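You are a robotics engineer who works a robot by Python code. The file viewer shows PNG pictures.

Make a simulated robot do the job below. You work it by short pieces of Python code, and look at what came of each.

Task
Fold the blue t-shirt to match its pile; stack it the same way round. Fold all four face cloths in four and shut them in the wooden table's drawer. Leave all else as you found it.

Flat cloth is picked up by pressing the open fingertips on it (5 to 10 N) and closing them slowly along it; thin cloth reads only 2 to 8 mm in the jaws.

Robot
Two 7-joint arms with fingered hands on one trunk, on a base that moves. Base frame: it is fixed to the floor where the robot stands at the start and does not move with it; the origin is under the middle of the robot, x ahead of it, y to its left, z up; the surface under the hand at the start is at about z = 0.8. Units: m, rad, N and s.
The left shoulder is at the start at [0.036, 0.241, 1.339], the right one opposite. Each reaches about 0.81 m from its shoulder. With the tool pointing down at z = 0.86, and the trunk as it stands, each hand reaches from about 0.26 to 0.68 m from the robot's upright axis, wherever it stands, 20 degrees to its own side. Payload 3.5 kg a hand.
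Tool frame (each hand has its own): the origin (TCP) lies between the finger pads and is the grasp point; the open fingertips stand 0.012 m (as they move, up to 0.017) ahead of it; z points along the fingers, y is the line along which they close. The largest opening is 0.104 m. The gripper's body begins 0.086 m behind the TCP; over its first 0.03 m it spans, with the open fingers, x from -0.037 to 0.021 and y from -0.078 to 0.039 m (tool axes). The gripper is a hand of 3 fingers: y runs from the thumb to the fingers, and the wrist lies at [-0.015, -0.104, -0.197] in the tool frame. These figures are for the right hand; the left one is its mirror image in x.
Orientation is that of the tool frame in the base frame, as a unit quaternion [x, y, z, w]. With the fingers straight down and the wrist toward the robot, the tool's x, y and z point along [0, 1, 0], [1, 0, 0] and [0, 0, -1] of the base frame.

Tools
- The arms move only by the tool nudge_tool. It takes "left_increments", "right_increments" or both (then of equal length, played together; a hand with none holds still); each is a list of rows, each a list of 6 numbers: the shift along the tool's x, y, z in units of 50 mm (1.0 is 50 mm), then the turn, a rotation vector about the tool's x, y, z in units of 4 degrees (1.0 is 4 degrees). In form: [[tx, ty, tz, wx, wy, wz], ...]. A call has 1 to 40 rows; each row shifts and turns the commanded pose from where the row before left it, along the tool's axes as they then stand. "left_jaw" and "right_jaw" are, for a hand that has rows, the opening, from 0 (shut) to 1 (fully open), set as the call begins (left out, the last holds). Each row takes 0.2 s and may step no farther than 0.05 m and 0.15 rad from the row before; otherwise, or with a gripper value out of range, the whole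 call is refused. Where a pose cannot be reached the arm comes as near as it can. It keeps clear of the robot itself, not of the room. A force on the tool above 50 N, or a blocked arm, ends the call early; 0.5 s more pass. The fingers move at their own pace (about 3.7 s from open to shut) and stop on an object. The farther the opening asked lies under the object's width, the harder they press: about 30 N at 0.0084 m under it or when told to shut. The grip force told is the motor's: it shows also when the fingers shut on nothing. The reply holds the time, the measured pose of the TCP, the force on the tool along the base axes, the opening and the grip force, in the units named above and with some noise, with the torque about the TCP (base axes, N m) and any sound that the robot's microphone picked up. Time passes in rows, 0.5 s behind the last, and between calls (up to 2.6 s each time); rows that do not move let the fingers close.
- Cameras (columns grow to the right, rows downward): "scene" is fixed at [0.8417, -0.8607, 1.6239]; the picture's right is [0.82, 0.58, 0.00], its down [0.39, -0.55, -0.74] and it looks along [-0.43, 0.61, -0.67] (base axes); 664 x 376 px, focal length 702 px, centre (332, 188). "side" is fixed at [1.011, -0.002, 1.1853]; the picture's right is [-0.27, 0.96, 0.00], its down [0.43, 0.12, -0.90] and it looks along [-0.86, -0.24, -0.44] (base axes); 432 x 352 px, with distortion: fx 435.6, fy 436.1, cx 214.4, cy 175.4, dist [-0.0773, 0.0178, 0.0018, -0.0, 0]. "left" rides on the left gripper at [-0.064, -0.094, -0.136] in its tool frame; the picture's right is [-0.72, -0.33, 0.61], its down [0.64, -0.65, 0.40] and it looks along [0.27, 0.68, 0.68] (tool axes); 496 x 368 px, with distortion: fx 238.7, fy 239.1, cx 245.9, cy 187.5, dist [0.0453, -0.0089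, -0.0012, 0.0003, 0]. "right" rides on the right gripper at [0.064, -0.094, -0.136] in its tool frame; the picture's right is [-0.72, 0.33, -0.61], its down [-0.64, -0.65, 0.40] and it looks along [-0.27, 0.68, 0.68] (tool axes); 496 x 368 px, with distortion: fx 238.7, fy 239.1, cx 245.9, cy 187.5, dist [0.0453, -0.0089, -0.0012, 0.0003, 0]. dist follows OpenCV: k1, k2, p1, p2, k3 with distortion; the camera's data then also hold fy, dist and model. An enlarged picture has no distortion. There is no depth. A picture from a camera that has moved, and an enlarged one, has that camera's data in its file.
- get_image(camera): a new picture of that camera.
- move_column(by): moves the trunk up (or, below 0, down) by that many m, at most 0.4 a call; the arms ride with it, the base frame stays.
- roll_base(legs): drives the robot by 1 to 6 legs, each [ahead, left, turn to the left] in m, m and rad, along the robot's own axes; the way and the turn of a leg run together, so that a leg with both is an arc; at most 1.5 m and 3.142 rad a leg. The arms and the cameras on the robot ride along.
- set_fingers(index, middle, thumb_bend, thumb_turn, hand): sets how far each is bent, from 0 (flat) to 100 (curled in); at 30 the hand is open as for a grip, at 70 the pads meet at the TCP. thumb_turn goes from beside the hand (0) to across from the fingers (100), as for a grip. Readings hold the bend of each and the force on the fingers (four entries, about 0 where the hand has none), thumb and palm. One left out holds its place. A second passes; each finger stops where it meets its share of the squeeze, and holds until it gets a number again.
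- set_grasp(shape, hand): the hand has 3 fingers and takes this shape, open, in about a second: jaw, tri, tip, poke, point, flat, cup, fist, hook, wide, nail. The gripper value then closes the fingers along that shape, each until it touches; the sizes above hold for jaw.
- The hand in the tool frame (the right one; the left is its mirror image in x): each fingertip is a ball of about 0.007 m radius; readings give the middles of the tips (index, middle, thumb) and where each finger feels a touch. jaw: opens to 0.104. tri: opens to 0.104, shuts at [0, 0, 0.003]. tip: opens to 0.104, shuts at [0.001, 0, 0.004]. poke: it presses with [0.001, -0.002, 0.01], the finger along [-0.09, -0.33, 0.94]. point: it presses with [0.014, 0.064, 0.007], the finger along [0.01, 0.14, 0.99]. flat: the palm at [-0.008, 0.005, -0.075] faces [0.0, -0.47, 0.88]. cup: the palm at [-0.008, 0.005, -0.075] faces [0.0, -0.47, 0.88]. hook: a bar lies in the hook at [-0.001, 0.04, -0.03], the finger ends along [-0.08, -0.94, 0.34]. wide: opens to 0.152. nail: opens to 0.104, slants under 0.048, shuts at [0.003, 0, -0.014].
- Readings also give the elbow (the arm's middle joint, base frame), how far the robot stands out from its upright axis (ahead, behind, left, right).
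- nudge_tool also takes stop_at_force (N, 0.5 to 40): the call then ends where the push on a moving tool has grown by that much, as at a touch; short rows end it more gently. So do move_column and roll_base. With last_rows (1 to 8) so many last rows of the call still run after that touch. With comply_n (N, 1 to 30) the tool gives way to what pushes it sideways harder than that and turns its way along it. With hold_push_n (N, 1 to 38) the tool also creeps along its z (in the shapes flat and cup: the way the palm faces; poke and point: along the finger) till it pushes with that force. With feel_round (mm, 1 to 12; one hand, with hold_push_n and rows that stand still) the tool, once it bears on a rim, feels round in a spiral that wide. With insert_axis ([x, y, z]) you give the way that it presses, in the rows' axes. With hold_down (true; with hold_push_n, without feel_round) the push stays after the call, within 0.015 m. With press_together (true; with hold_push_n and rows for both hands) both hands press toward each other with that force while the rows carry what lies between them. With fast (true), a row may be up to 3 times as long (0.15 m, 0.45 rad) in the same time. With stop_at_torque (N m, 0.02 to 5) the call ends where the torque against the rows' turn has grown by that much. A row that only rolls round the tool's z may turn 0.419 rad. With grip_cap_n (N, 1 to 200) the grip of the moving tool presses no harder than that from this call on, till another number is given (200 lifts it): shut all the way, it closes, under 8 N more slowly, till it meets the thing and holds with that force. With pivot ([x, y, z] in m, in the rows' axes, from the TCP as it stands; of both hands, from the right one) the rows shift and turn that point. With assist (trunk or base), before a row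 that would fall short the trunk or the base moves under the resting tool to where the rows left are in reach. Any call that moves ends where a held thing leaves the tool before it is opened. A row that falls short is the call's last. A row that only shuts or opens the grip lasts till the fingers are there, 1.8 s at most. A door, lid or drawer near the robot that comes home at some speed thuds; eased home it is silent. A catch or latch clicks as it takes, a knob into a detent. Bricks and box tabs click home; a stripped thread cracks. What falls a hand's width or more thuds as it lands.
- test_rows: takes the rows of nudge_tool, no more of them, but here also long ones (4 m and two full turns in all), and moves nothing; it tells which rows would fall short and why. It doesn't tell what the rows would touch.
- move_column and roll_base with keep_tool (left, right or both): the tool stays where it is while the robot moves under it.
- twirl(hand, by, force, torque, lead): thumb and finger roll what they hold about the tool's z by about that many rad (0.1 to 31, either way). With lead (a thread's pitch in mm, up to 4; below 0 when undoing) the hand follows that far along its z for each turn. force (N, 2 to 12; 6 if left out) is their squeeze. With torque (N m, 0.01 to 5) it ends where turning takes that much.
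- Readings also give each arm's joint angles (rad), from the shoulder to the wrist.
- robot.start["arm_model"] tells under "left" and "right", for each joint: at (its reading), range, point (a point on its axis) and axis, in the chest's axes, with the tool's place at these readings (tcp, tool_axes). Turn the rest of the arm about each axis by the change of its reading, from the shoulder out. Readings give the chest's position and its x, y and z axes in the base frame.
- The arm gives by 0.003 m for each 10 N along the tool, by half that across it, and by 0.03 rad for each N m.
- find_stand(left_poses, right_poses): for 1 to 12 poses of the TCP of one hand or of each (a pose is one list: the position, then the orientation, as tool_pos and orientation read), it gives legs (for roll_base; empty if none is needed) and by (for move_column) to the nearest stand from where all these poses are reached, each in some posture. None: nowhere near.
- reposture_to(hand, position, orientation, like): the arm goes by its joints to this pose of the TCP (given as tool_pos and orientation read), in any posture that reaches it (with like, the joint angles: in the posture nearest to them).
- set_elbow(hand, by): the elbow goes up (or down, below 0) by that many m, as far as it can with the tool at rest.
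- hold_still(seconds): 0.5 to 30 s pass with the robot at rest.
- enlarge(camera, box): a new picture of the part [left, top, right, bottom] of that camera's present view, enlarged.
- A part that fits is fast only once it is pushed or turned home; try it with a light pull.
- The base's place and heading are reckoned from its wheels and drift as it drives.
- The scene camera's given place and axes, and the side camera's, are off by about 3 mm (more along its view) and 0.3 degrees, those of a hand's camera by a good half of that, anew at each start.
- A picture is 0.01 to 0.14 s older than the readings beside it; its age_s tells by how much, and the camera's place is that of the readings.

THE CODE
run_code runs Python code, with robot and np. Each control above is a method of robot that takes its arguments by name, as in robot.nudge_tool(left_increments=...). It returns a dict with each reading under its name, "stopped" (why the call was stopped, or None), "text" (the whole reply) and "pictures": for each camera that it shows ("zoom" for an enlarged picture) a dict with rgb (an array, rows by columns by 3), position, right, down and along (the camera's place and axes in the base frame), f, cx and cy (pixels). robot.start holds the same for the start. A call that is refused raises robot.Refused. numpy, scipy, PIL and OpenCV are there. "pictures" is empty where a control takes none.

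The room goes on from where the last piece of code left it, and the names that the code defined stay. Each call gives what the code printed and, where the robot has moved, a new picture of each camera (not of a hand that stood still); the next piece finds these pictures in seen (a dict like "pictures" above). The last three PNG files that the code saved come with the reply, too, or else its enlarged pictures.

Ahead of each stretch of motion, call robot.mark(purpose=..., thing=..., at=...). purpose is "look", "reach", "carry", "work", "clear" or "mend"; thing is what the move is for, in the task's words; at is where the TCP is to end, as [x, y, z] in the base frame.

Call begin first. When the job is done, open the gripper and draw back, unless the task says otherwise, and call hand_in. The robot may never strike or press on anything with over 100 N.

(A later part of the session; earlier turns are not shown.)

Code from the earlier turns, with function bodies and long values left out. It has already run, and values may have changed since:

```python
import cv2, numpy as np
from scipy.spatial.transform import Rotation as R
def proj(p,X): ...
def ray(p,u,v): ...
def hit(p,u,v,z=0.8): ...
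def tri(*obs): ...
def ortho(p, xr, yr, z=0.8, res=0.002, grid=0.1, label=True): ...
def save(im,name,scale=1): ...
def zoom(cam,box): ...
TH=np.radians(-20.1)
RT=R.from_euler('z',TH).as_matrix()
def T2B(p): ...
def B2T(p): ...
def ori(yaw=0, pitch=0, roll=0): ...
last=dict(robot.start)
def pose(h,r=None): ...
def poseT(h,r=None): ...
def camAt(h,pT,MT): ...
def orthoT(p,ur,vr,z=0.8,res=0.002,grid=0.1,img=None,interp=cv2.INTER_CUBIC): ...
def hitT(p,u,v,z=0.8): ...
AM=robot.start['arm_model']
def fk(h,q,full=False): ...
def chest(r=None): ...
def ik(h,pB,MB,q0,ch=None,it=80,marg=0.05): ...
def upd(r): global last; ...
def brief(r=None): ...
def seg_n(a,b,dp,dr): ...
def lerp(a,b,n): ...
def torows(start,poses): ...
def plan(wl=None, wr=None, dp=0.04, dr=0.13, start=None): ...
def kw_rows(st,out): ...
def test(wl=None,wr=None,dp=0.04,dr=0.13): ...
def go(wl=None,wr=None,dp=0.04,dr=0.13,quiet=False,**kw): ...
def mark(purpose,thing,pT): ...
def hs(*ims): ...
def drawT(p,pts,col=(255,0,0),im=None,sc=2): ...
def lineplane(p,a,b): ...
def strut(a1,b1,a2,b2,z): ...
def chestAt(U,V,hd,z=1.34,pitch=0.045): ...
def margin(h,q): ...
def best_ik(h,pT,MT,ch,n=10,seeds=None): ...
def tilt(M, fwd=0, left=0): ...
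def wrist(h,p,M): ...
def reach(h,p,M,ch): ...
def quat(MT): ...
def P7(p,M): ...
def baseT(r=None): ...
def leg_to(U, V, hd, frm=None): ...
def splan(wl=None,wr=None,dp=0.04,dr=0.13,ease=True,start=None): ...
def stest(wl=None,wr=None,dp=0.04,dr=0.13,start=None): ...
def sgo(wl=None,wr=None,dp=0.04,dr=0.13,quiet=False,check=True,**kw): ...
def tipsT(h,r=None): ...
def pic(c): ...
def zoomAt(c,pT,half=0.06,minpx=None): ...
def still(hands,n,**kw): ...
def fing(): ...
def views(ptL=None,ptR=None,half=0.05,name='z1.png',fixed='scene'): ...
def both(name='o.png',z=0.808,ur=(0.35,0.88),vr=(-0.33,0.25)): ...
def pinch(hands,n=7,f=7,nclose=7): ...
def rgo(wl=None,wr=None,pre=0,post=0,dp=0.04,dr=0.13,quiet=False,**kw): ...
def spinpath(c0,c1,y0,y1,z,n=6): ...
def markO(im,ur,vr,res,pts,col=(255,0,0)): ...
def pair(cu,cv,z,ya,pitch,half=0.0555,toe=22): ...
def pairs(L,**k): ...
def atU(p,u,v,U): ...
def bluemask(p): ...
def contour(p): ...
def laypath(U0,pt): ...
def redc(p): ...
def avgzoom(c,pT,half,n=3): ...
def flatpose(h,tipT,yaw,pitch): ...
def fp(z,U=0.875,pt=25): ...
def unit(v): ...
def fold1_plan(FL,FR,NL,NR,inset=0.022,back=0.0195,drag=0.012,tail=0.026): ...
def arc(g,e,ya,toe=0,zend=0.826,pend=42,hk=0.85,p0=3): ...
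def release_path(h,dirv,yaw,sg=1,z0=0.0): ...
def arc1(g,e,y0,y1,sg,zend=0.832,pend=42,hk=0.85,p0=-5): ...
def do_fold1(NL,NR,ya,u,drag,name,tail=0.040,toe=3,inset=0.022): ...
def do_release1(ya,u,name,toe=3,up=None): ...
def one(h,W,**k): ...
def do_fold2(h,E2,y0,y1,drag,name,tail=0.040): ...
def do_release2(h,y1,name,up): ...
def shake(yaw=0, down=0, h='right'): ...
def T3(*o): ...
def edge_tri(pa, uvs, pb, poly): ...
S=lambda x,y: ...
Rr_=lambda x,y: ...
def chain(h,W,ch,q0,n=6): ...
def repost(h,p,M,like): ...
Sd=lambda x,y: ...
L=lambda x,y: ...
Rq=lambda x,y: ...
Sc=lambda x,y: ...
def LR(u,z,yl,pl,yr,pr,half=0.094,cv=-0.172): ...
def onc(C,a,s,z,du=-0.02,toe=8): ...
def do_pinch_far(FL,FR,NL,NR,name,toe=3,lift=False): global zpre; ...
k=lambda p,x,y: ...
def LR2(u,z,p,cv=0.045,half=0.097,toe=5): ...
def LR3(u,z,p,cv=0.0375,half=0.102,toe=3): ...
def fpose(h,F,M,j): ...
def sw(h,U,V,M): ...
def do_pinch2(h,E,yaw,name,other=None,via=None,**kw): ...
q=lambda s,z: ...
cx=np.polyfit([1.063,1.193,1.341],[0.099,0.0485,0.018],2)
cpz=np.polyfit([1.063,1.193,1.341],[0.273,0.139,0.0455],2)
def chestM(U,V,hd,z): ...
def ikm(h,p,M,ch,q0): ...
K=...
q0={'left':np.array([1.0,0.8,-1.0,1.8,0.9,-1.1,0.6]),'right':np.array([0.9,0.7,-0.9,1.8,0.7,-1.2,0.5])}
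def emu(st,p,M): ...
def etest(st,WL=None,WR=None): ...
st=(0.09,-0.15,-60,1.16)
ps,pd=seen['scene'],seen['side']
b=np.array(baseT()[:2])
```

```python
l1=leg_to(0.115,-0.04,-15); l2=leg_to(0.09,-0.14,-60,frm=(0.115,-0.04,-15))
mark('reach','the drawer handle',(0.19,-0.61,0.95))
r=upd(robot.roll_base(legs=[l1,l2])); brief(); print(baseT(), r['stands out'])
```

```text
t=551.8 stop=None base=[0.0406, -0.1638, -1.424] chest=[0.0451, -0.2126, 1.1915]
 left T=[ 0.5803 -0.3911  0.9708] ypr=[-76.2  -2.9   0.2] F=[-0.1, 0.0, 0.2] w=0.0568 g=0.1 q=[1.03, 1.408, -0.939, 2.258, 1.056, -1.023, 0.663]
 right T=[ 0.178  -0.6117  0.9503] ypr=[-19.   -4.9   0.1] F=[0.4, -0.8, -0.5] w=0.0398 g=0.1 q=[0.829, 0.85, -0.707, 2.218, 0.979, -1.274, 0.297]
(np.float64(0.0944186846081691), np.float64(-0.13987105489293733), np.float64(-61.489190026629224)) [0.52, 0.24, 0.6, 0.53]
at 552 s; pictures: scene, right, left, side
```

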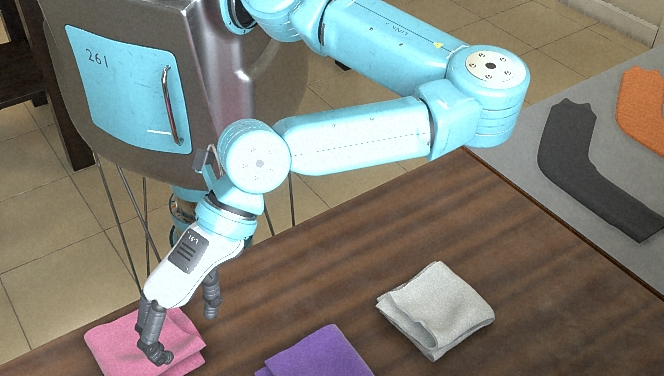

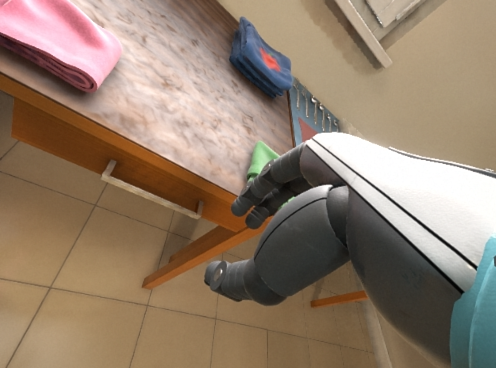

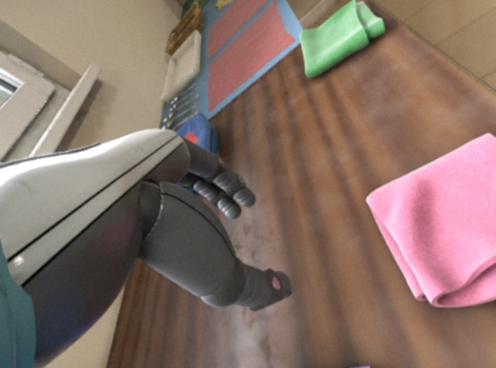

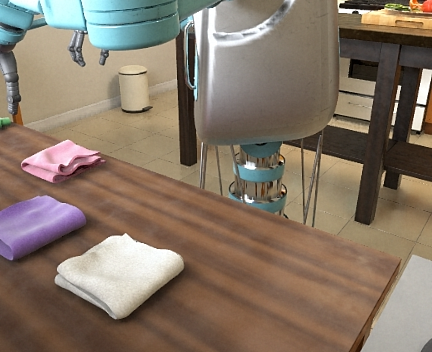

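```python
v1=avgzoom('right',[0.36,-0.58,0.71],0.13); p1=pic('right')
W=[((0.20,-0.61,0.86),ori(-10,28)),((0.255,-0.615,0.765),ori(0,48))]
if stest(None,W,dp=0.035):
    one('right',W,dp=0.035,right_jaw=0.42)
    v2=avgzoom('right',[0.35,-0.58,0.71],0.10)
    save(v1['rgb'],'a.png',2.4); save(v2['rgb'],'b.png',2.4)
```

```text
7 rows: ['every row is in reach']
t=553.8 stop=None base=[0.0405, -0.1639, -1.424] chest=[0.0451, -0.2126, 1.1913]
 left T=[ 0.5802 -0.3912  0.971 ] ypr=[-76.3  -2.9   0.2] F=[-0.1, 0.6, 0.2] w=0.0568 g=0.0 q=[1.03, 1.408, -0.939, 2.258, 1.056, -1.025, 0.663]
 right T=[ 0.2549 -0.6154  0.7653] ypr=[ -0.1 -48.2  -0.1] F=[0.5, -3.3, -1.6] w=0.0437 g=0.1 q=[0.335, 0.403, -0.469, 1.279, 2.187, -0.773, -1.864]
at 554 s; pictures: scene, right, side, a.png, b.png
```

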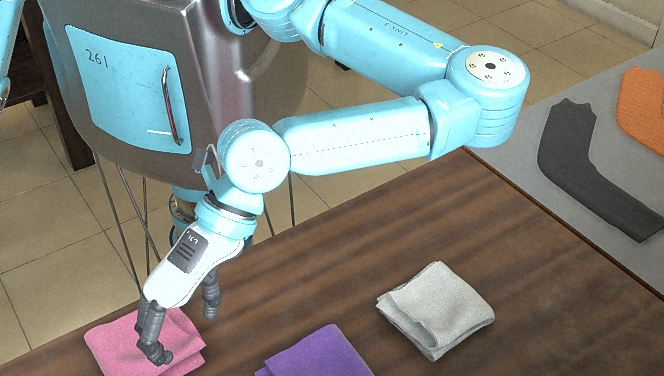

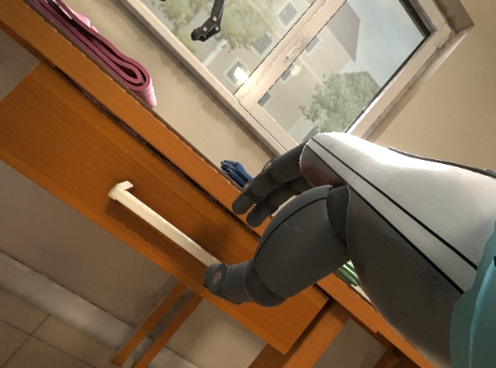

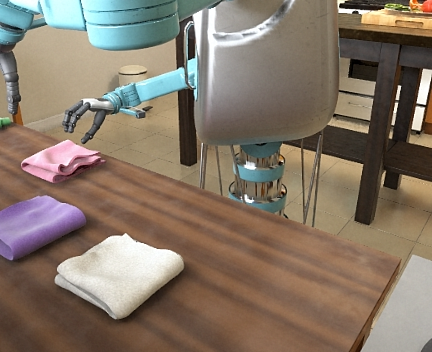

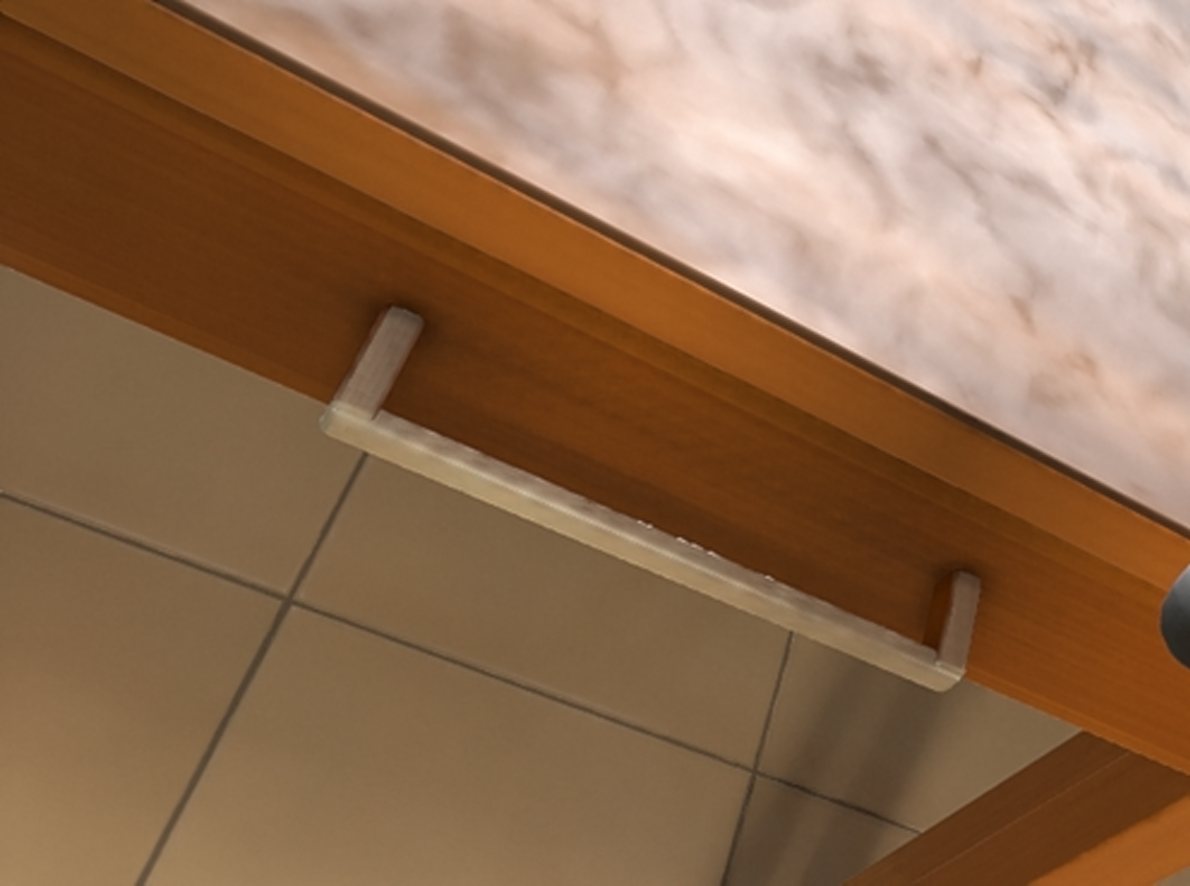

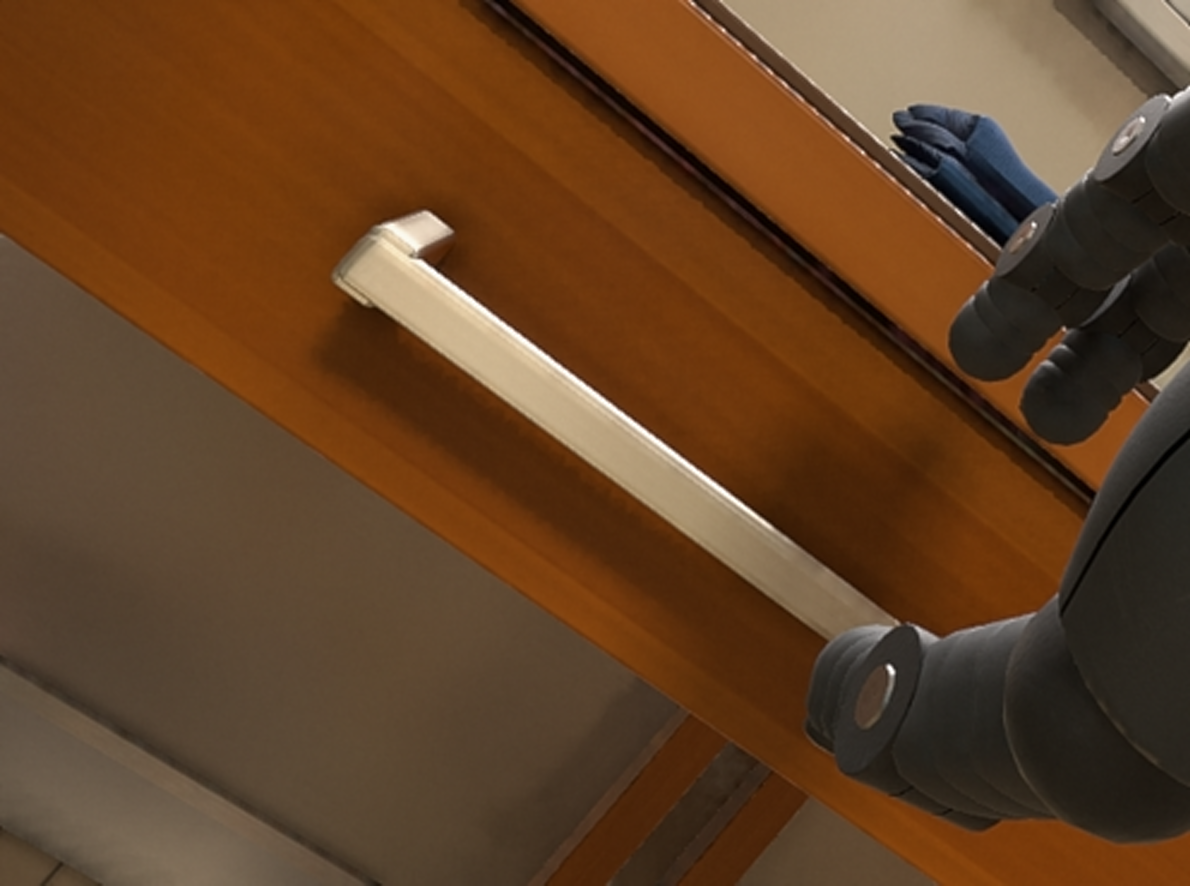

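```python
a_=lambda x,y:k(v1,x,y); b_=lambda x,y:k(v2,x,y)
print('bar top-left front',T3(a_(331,405),b_(378,226)))
print('bar bottom-left front',T3(a_(320,425),b_(332,277)))
print('post root top-left',T3(a_(392,306),b_(425,209)),'top-right',T3(a_(423,320),b_(455,232)))
pv=lambda L_:[x[1:] for x in L_]
print('bar lower front edge',edge_tri(v2,pv([b_(500,395),b_(700,545),b_(820,632)]),v1,pv([a_(325,433),a_(940,692)])))
print('bar upper back edge',edge_tri(v2,pv([b_(500,318),b_(700,472),b_(860,595)]),v1,pv([a_(382,410),a_(940,652)])))
print('front lower edge',edge_tri(v2,pv([b_(100,306),b_(450,550),b_(800,795)]),v1,pv([a_(0,265),a_(1083,730),a_(1190,776)])))
print('table top edge',[hitT(*a_(x,y),0.80).round(4) for x,y in [(180,0),(700,272),(1185,522)]])
print('table lower edge',edge_tri(v2,pv([b_(510,0),b_(850,285)]),v1,pv([a_(0,8),a_(1160,592)])))
p2=pic('right')
print('front corners: LL',T3((p1,11,137),(p2,-18,128)) ,'LR',atU(p2,285,354,0.385),'UL',atU(p2,41,62,0.385),'UR',atU(p2,329,299,0.385), 'LL',atU(p1,11,137,0.385))
print('right post', hitT(*a_(965,572),0.716),hitT(*a_(960,678),0.716))
```

```text
bar top-left front (array([ 0.3319, -0.5232,  0.7251]), 0.0007)
bar bottom-left front (array([ 0.334 , -0.5231,  0.7122]), 0.0006)
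post root top-left (array([ 0.3648, -0.5246,  0.7253]), 0.0002) top-right (array([ 0.3647, -0.5321,  0.7253]), 0.0002)
bar lower front edge [(array([ 0.3302, -0.5599,  0.7141]), 2.1), (array([ 0.3286, -0.6078,  0.7138]), 0.9), (array([ 0.3279, -0.6386,  0.714 ]), 2.2)]
bar upper back edge [(array([ 0.3358, -0.5506,  0.7241]), 0.9), (array([ 0.3349, -0.5994,  0.7236]), 1.7), (array([ 0.3337, -0.6421,  0.7233]), 1.2)]
front lower edge [(array([ 0.368 , -0.4914,  0.6703]), 0.9), (array([ 0.3654, -0.5752,  0.6702]), 3.7), (array([ 0.3642, -0.6753,  0.6691]), 3.5)]
table top edge [array([ 0.3557, -0.4671,  0.8   ]), array([ 0.3526, -0.5747,  0.8   ]), array([ 0.3498, -0.7138,  0.8   ])]
table lower edge [(array([ 0.3562, -0.5111,  0.7705]), 0.7), (array([ 0.3528, -0.6008,  0.7706]), 1.6)]
front corners: LL (array([ 0.361 , -0.4087,  0.6875]), 0.003) LR [ 0.385      -0.84227799  0.66132617] UL [ 0.385      -0.39614386  0.76219977] UR [ 0.385      -0.84296177  0.7628194 ] LL [ 0.385      -0.39529386  0.64908351]
right post [ 0.36721856 -0.69290809  0.716     ] [ 0.33162898 -0.696898    0.716     ]
at 554 s; pictures: none, as the robot has not moved
```

```python
r=upd(robot.move_column(by=-0.05,keep_tool='both')); brief()
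MH=ori(-1.4,57); BAR=np.array([0.3315,-0.61,0.719]); PH=BAR+0.006*MH[:,2]
dpull=np.array([-1,0.024,0]); dpull/=np.linalg.norm(dpull)
W=[(PH-0.04*MH[:,2],MH),(PH,MH)]
stest(None,W+[(PH+0.33*dpull,MH)],dp=0.03)
mark('reach','the drawer handle',PH)
one('right',W,dp=0.015,right_jaw=0.27)
print(tipsT('right')); save(zoomAt('right',BAR,0.04)['rgb'],'a.png',2)
```

```text
t=555.4 stop=None base=[0.0405, -0.1638, -1.424] chest=[0.0474, -0.2286, 1.1421]
 left T=[ 0.5802 -0.3909  0.9709] ypr=[-76.3  -3.    0.2] F=[-0.3, -0.1, -0.1] w=0.0568 g=0.1 q=[1.136, 1.456, -0.822, 2.318, 1.211, -1.134, 0.641]
 right T=[ 0.2548 -0.6151  0.7652] ypr=[ -0.2 -48.1  -0.1] F=[0.5, -3.7, -1.5] w=0.0437 g=0.1 q=[0.328, 0.532, -0.504, 1.566, 2.133, -0.634, -1.663]
32 rows: ['every row is in reach']
t=557.1 stop=None base=[0.0405, -0.1639, -1.424] chest=[0.0475, -0.2286, 1.1421]
 left T=[ 0.5801 -0.3911  0.9706] ypr=[-76.3  -2.9   0.2] F=[0.0, -0.1, 0.0] w=0.0568 g=0.0 q=[1.136, 1.456, -0.822, 2.318, 1.21, -1.134, 0.641]
 right T=[ 0.3368 -0.6099  0.7162] ypr=[ -1.1 -57.1   0.1] F=[0.3, -3.8, -1.7] w=0.0300 g=0.1 q=[0.44, 0.143, -0.393, 1.037, 2.218, -0.869, -2.091]
[[ 0.3515509  -0.60417268  0.73091526]
 [ 0.35145011 -0.62047448  0.7317285 ]
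 [ 0.32755538 -0.60901076  0.69635244]]
at 557 s; pictures: scene, right, side, a.png
```

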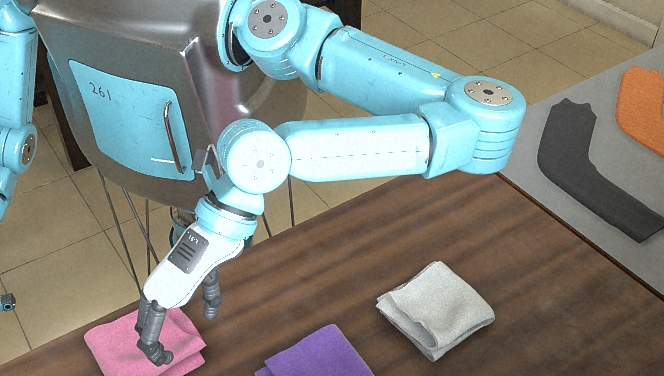

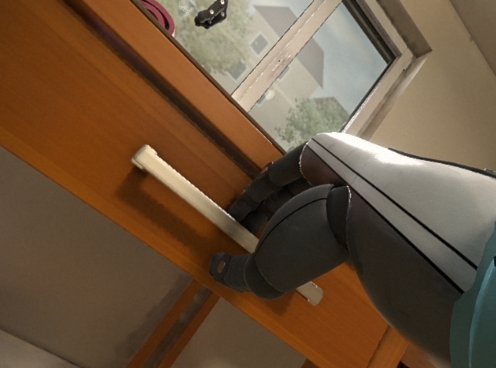

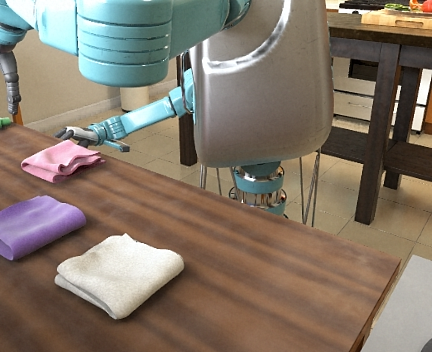

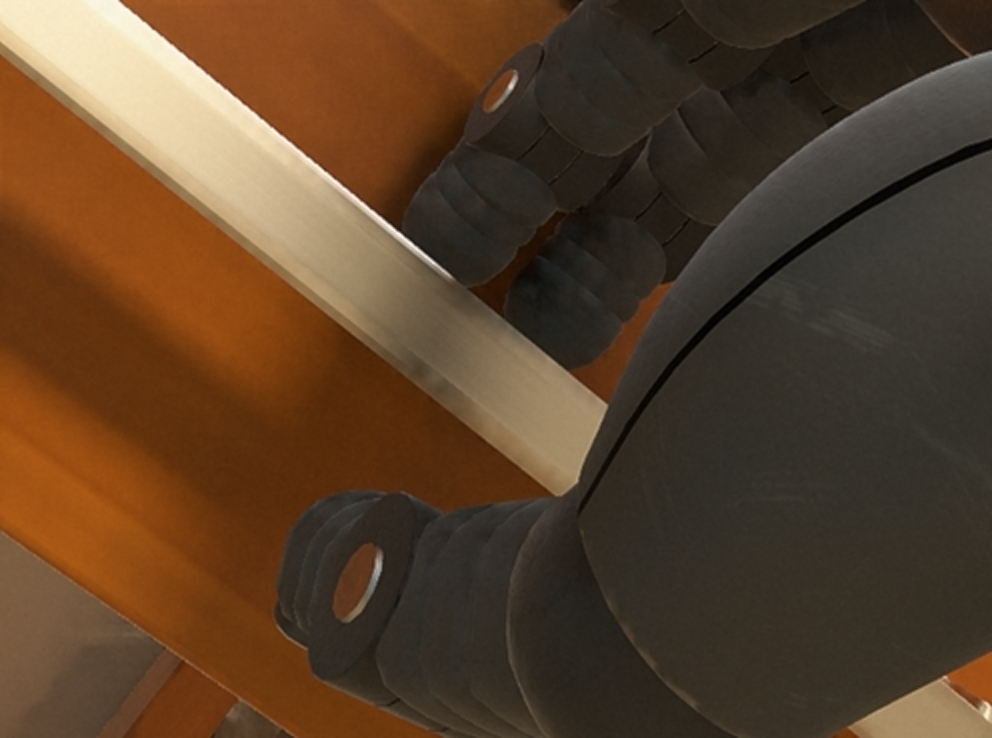

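```python
mark('work','pull the drawer open',PH+0.3*dpull)
still(('right',),7,right_jaw=0.0,grip_cap_n=30); brief(); fing()
p,M=poseT('right')
one('right',[(p+0.20*dpull,None)],dp=0.012,comply_n=8)
print(last['text'].split('\n')[-3:], last['stopped'])
```

```text
t=559.9 stop=None base=[0.0406, -0.1638, -1.424] chest=[0.048, -0.2293, 1.142]
 left T=[ 0.5809 -0.3913  0.9703] ypr=[-76.2  -2.9   0.2] F=[-0.2, -0.4, 0.5] w=0.0568 g=0.0 q=[1.136, 1.456, -0.822, 2.318, 1.21, -1.134, 0.639]
 right T=[ 0.3384 -0.6082  0.7118] ypr=[ -0.9 -56.7   0.1] F=[6.1, -5.2, -4.4] w=0.0000 g=30.1 q=[0.443, 0.136, -0.396, 1.021, 2.217, -0.873, -2.098]
   left bend [48.0, 48.0, 48.0, 100.0] ff [0.0, 0.0, 0.1, 0.1, 0.1, 0.1] tips [[0.5839, -0.4266, 0.9679], [0.6003, -0.4238, 0.968], [0.5719, -0.3557, 0.9648]]
   right bend [71.0, 72.0, 70.0, 100.0] ff [15.8, 8.5, 0.0, 0.0, 27.1, 0.1] tips [[0.3433, -0.6047, 0.7163], [0.3398, -0.6219, 0.7097], [0.3375, -0.609, 0.7087]]
t=563.7 stop=None base=[0.0405, -0.1639, -1.424] chest=[0.0475, -0.2292, 1.1419]
 left T=[ 0.5804 -0.3915  0.9702] ypr=[-76.3  -2.9   0.2] F=[-0.7, -0.4, 0.6] w=0.0568 g=0.2 q=[1.134, 1.456, -0.822, 2.318, 1.21, -1.134, 0.641]
 right T=[ 0.1384 -0.6028  0.7116] ypr=[ -1.1 -57.1   0.2] F=[3.7, -3.0, -7.5] w=0.0000 g=30.2 q=[0.079, 0.452, -0.133, 1.307, 2.33, -1.129, -2.056]
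['stands out: [0.52, 0.24, 0.61, 0.44]', 'chest position: [0.0475, -0.2292, 1.1419]', 'chest axes: [[0.1468, -0.9717, -0.185], [0.9888, 0.1493, 0.0001], [0.0275, -0.1829, 0.9827]]'] None
at 564 s; pictures: scene, right, side
```

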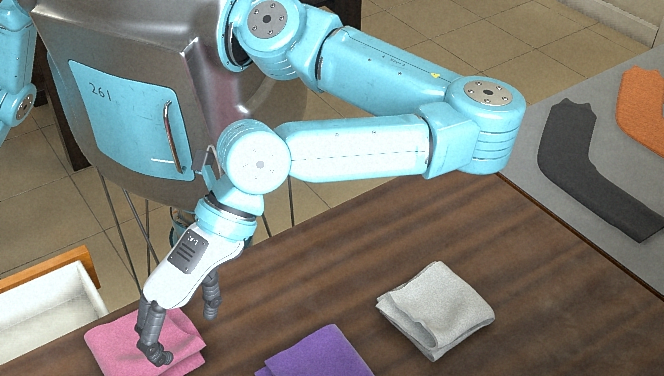

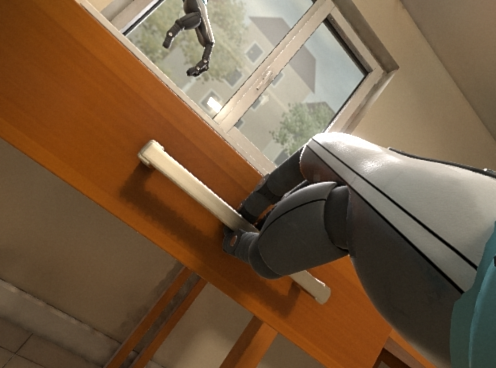

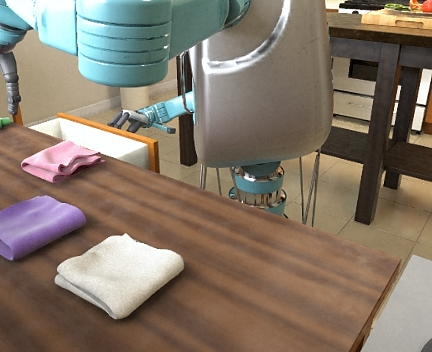

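```python
p,M=poseT('right'); print(last['text'])
one('right',[(p+0.145*dpull,None)],dp=0.008,comply_n=8,stop_at_force=9)
print(last['stopped']); fing()
save(pic('left')['rgb'],'a.png',2.2); save(hs(zoom('scene',[0,200,230,376])['rgb'],zoom('side',[0,70,230,230])['rgb']),'b.png',1.5)
```

```text
time: 563.7
left_tool_pos: [0.4105, -0.5671, 0.9702]
left_orientation: [0.998, -0.056, 0.0, 0.025]
left_force: [-0.7, -0.4, 0.6]
left_ft_torque: [0.11, -0.11, 0.06]
left_gripper_width: 0.0568
left_grasp_force: 0.2
left_shape: jaw
left_bend: [48.0, 48.0, 48.0, 100.0]
left_finger forces: [0.1, 0.0, 0.0, 0.0, 0.0, 0.1]
left_fingertips: [[-0.0055, 0.0348, 0.0041], [0.0111, 0.036, 0.0041], [-0.0002, -0.037, 0.0037]]
left_joint angles: [1.134, 1.456, -0.822, 2.318, 1.21, -1.134, 0.641]
left_elbow: [0.591, -0.224, 1.122]
right_tool_pos: [-0.0772, -0.6136, 0.7116]
right_orientation: [0.724, 0.497, 0.271, 0.393]
right_force: [3.7, -3.0, -7.5]
right_ft_torque: [-0.07, -0.35, 0.72]
right_gripper_width: 0.0
right_grasp_force: 30.2
right_shape: jaw
right_bend: [71.0, 72.0, 70.0, 100.0]
right_finger forces: [1.1, 7.6, 0.0, 0.0, 30.0, 0.0]
right_fingertips: [[0.0046, 0.0051, 0.0028], [-0.0118, -0.0004, 0.0019], [-0.0008, -0.0031, 0.0009]]
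right_touch: [[0.0046, 0.0091, -0.0109], [-0.0104, -0.0013, -0.0017], [0.0002, -0.0013, -0.0061]]
right_joint angles: [0.079, 0.452, -0.133, 1.307, 2.33, -1.129, -2.056]
right_elbow: [-0.314, -0.302, 0.864]
right joints allow a turn about the tool's z of: [1.92, -1.745]
trunk travel left (down, up): [-0.236, 0.519]
robot x, y, heading: [0.0405, -0.1639, -1.424]
stands out: [0.52, 0.24, 0.61, 0.44]
chest position: [0.0475, -0.2292, 1.1419]
chest axes: [[0.1468, -0.9717, -0.185], [0.9888, 0.1493, 0.0001], [0.0275, -0.1829, 0.9827]]
t=569.7 stop=stopped in row 18 (right hand): the force on the tool changed by as much as was asked; the commanded pose now lies on the row's line, as far along as the tool got base=[0.0404, -0.1638, -1.424] chest=[0.0476, -0.2292, 1.142]
 left T=[ 0.5804 -0.3916  0.9701] ypr=[-76.3  -2.9   0.2] F=[-0.6, -0.4, 0.0] w=0.0568 g=0.0 q=[1.134, 1.456, -0.822, 2.318, 1.21, -1.134, 0.641]
 right T=[ 0.0115 -0.599   0.711 ] ypr=[ -1.  -57.4   0.2] F=[2.7, -4.3, -4.4] w=0.0000 g=29.4 q=[-0.059, 0.579, 0.061, 1.187, 2.429, -1.421, -2.115]
stopped in row 18 (right hand): the force on the tool changed by as much as was asked; the commanded pose now lies on the row's line, as far along as the tool got
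   left bend [48.0, 48.0, 48.0, 100.0] ff [0.1, 0.1, 0.0, 0.0, 0.0, 0.0] tips [[0.5834, -0.4269, 0.9677], [0.5998, -0.4241, 0.9678], [0.5715, -0.3559, 0.9646]]
   right bend [71.0, 72.0, 70.0, 100.0] ff [2.9, 3.6, 0.0, 0.0, 28.4, 0.1] tips [[0.0166, -0.5945, 0.7138], [0.0127, -0.6109, 0.7096], [0.0105, -0.5998, 0.7079]]
at 570 s; pictures: scene, right, side, a.png, b.png
```

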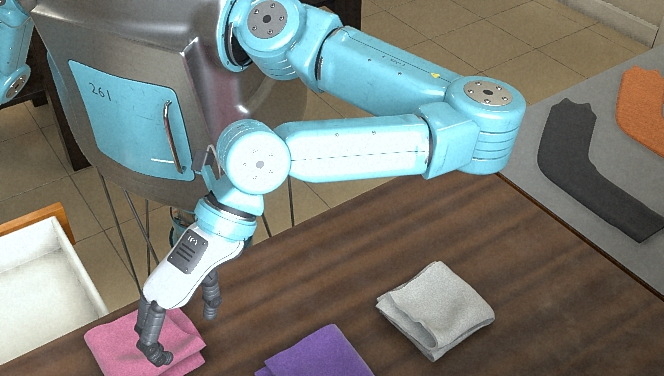

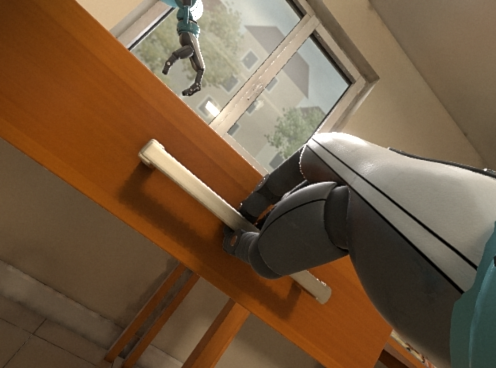

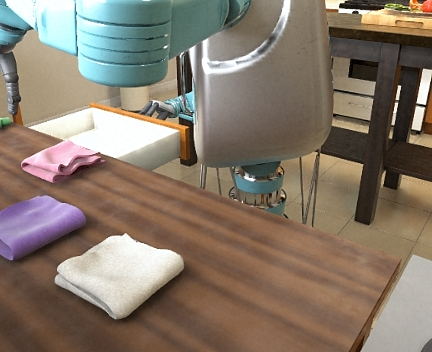

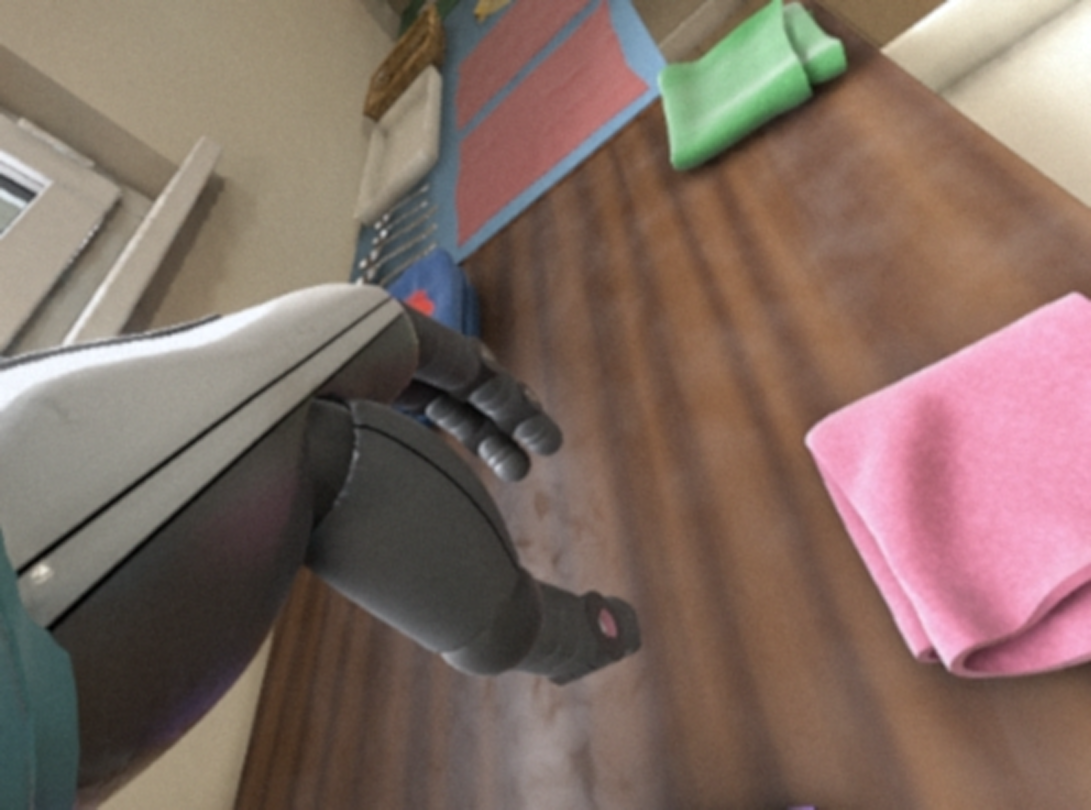

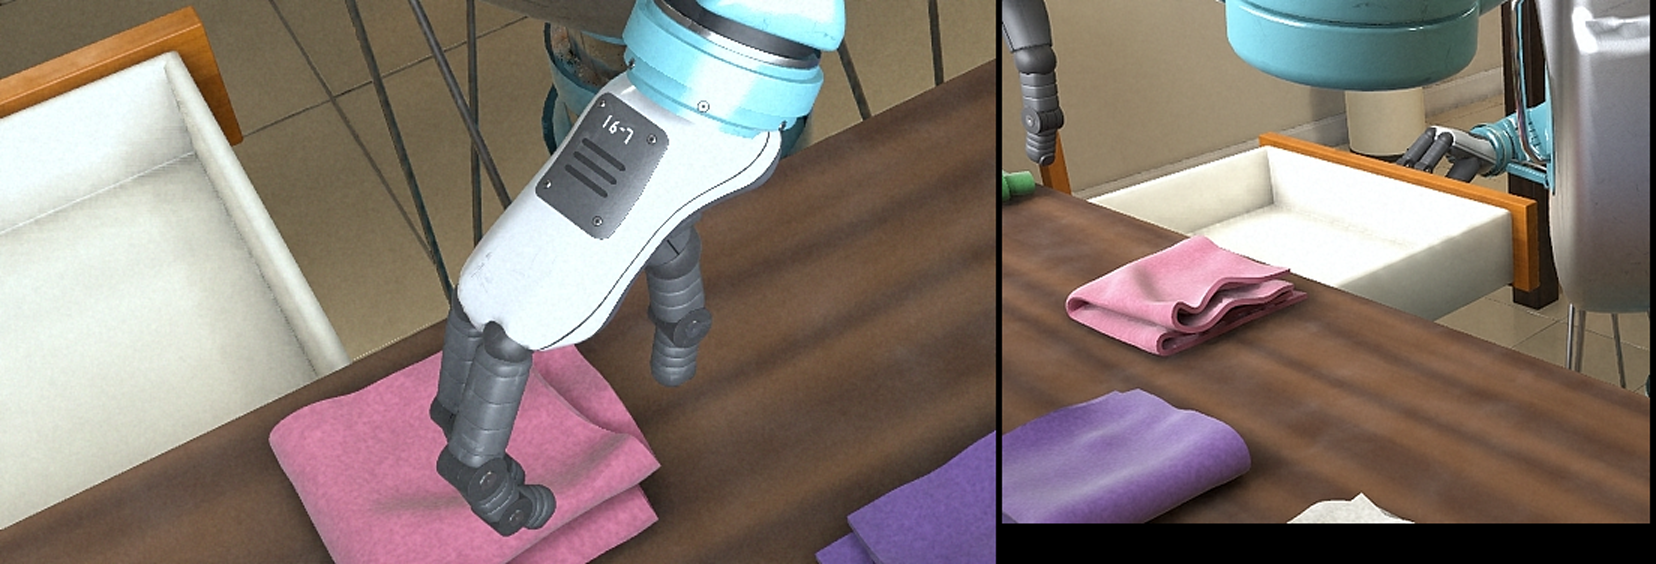

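```python
zs=avgzoom('scene',[0.15,-0.50,0.72],0.13); zd=avgzoom('side',[0.15,-0.6,0.72],0.15)
g_=lambda im:(255*(im/255.)**1.8).astype(np.uint8)
save(g_(zs['rgb']),'a.png',2); save(g_(zd['rgb']),'b.png',2.6)
pl=pic('left')
ur,vr=(0.33,0.57),(-0.52,-0.29)
save(hs(orthoT(pl,ur,vr,z=0.815,res=0.0005,grid=0.02),orthoT(pic('scene'),ur,vr,z=0.815,res=0.0005,grid=0.02),orthoT(pic('side'),ur,vr,z=0.815,res=0.0005,grid=0.02)),'o.png')
```

```text
at 570 s; pictures: a.png, b.png, o.png
```

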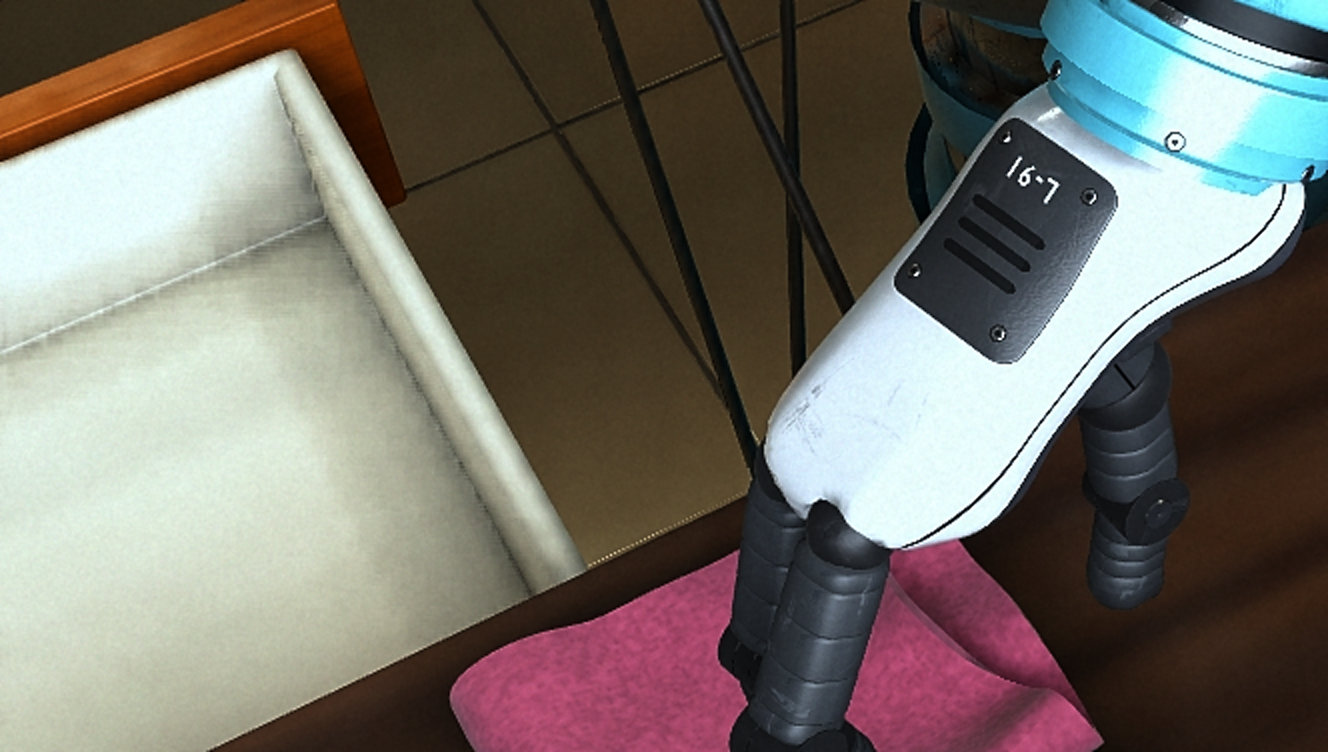

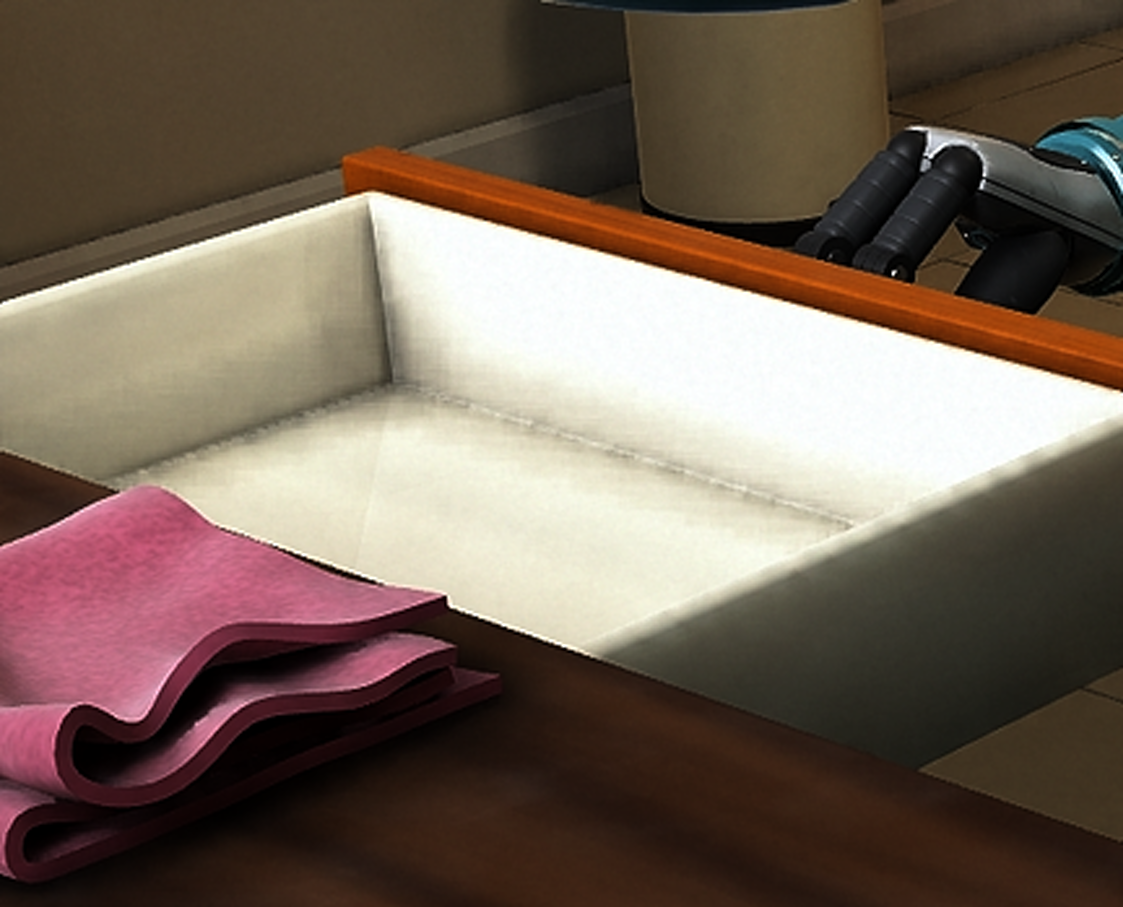

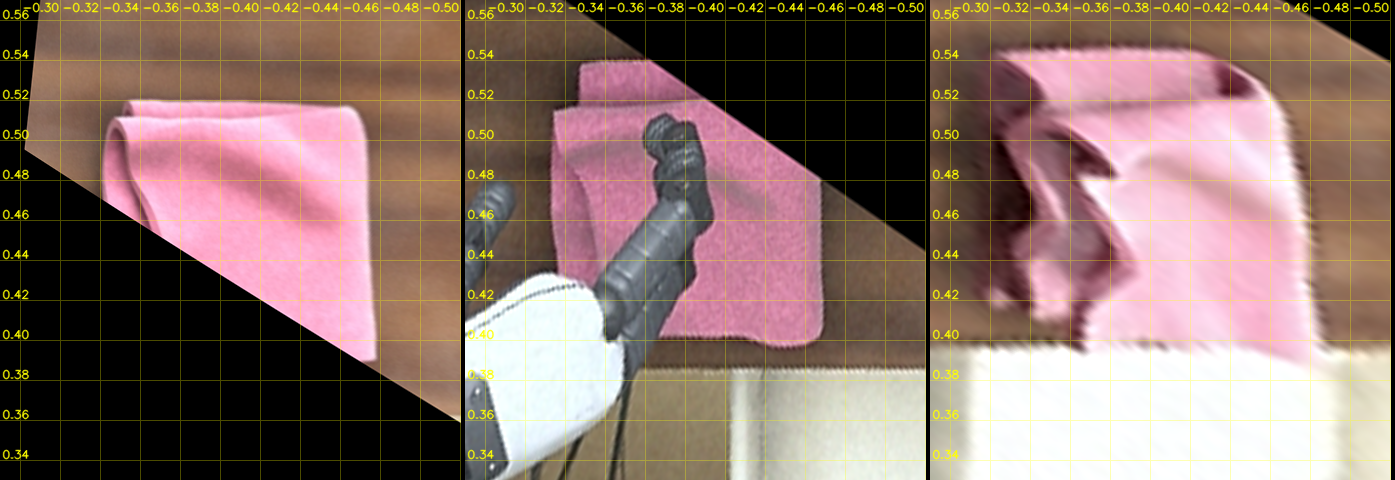

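```python
brief(); fing()
ps=pic('scene'); pd=pic('side'); pl=pic('left'); pr=pic('right')
save(ps['rgb'],'a.png',2); save(hs(pl['rgb'],pr['rgb']),'b.png',1.6); save(pd['rgb'],'c.png',2)
```

```text
t=569.7 stop=stopped in row 18 (right hand): the force on the tool changed by as much as was asked; the commanded pose now lies on the row's line, as far along as the tool got base=[0.0404, -0.1638, -1.424] chest=[0.0476, -0.2292, 1.142]
 left T=[ 0.5804 -0.3916  0.9701] ypr=[-76.3  -2.9   0.2] F=[-0.6, -0.4, 0.0] w=0.0568 g=0.0 q=[1.134, 1.456, -0.822, 2.318, 1.21, -1.134, 0.641]
 right T=[ 0.0115 -0.599   0.711 ] ypr=[ -1.  -57.4   0.2] F=[2.7, -4.3, -4.4] w=0.0000 g=29.4 q=[-0.059, 0.579, 0.061, 1.187, 2.429, -1.421, -2.115]
   left bend [48.0, 48.0, 48.0, 100.0] ff [0.1, 0.1, 0.0, 0.0, 0.0, 0.0] tips [[0.5834, -0.4269, 0.9677], [0.5998, -0.4241, 0.9678], [0.5715, -0.3559, 0.9646]]
   right bend [71.0, 72.0, 70.0, 100.0] ff [2.9, 3.6, 0.0, 0.0, 28.4, 0.1] tips [[0.0166, -0.5945, 0.7138], [0.0127, -0.6109, 0.7096], [0.0105, -0.5998, 0.7079]]
at 570 s; pictures: a.png, b.png, c.png
```

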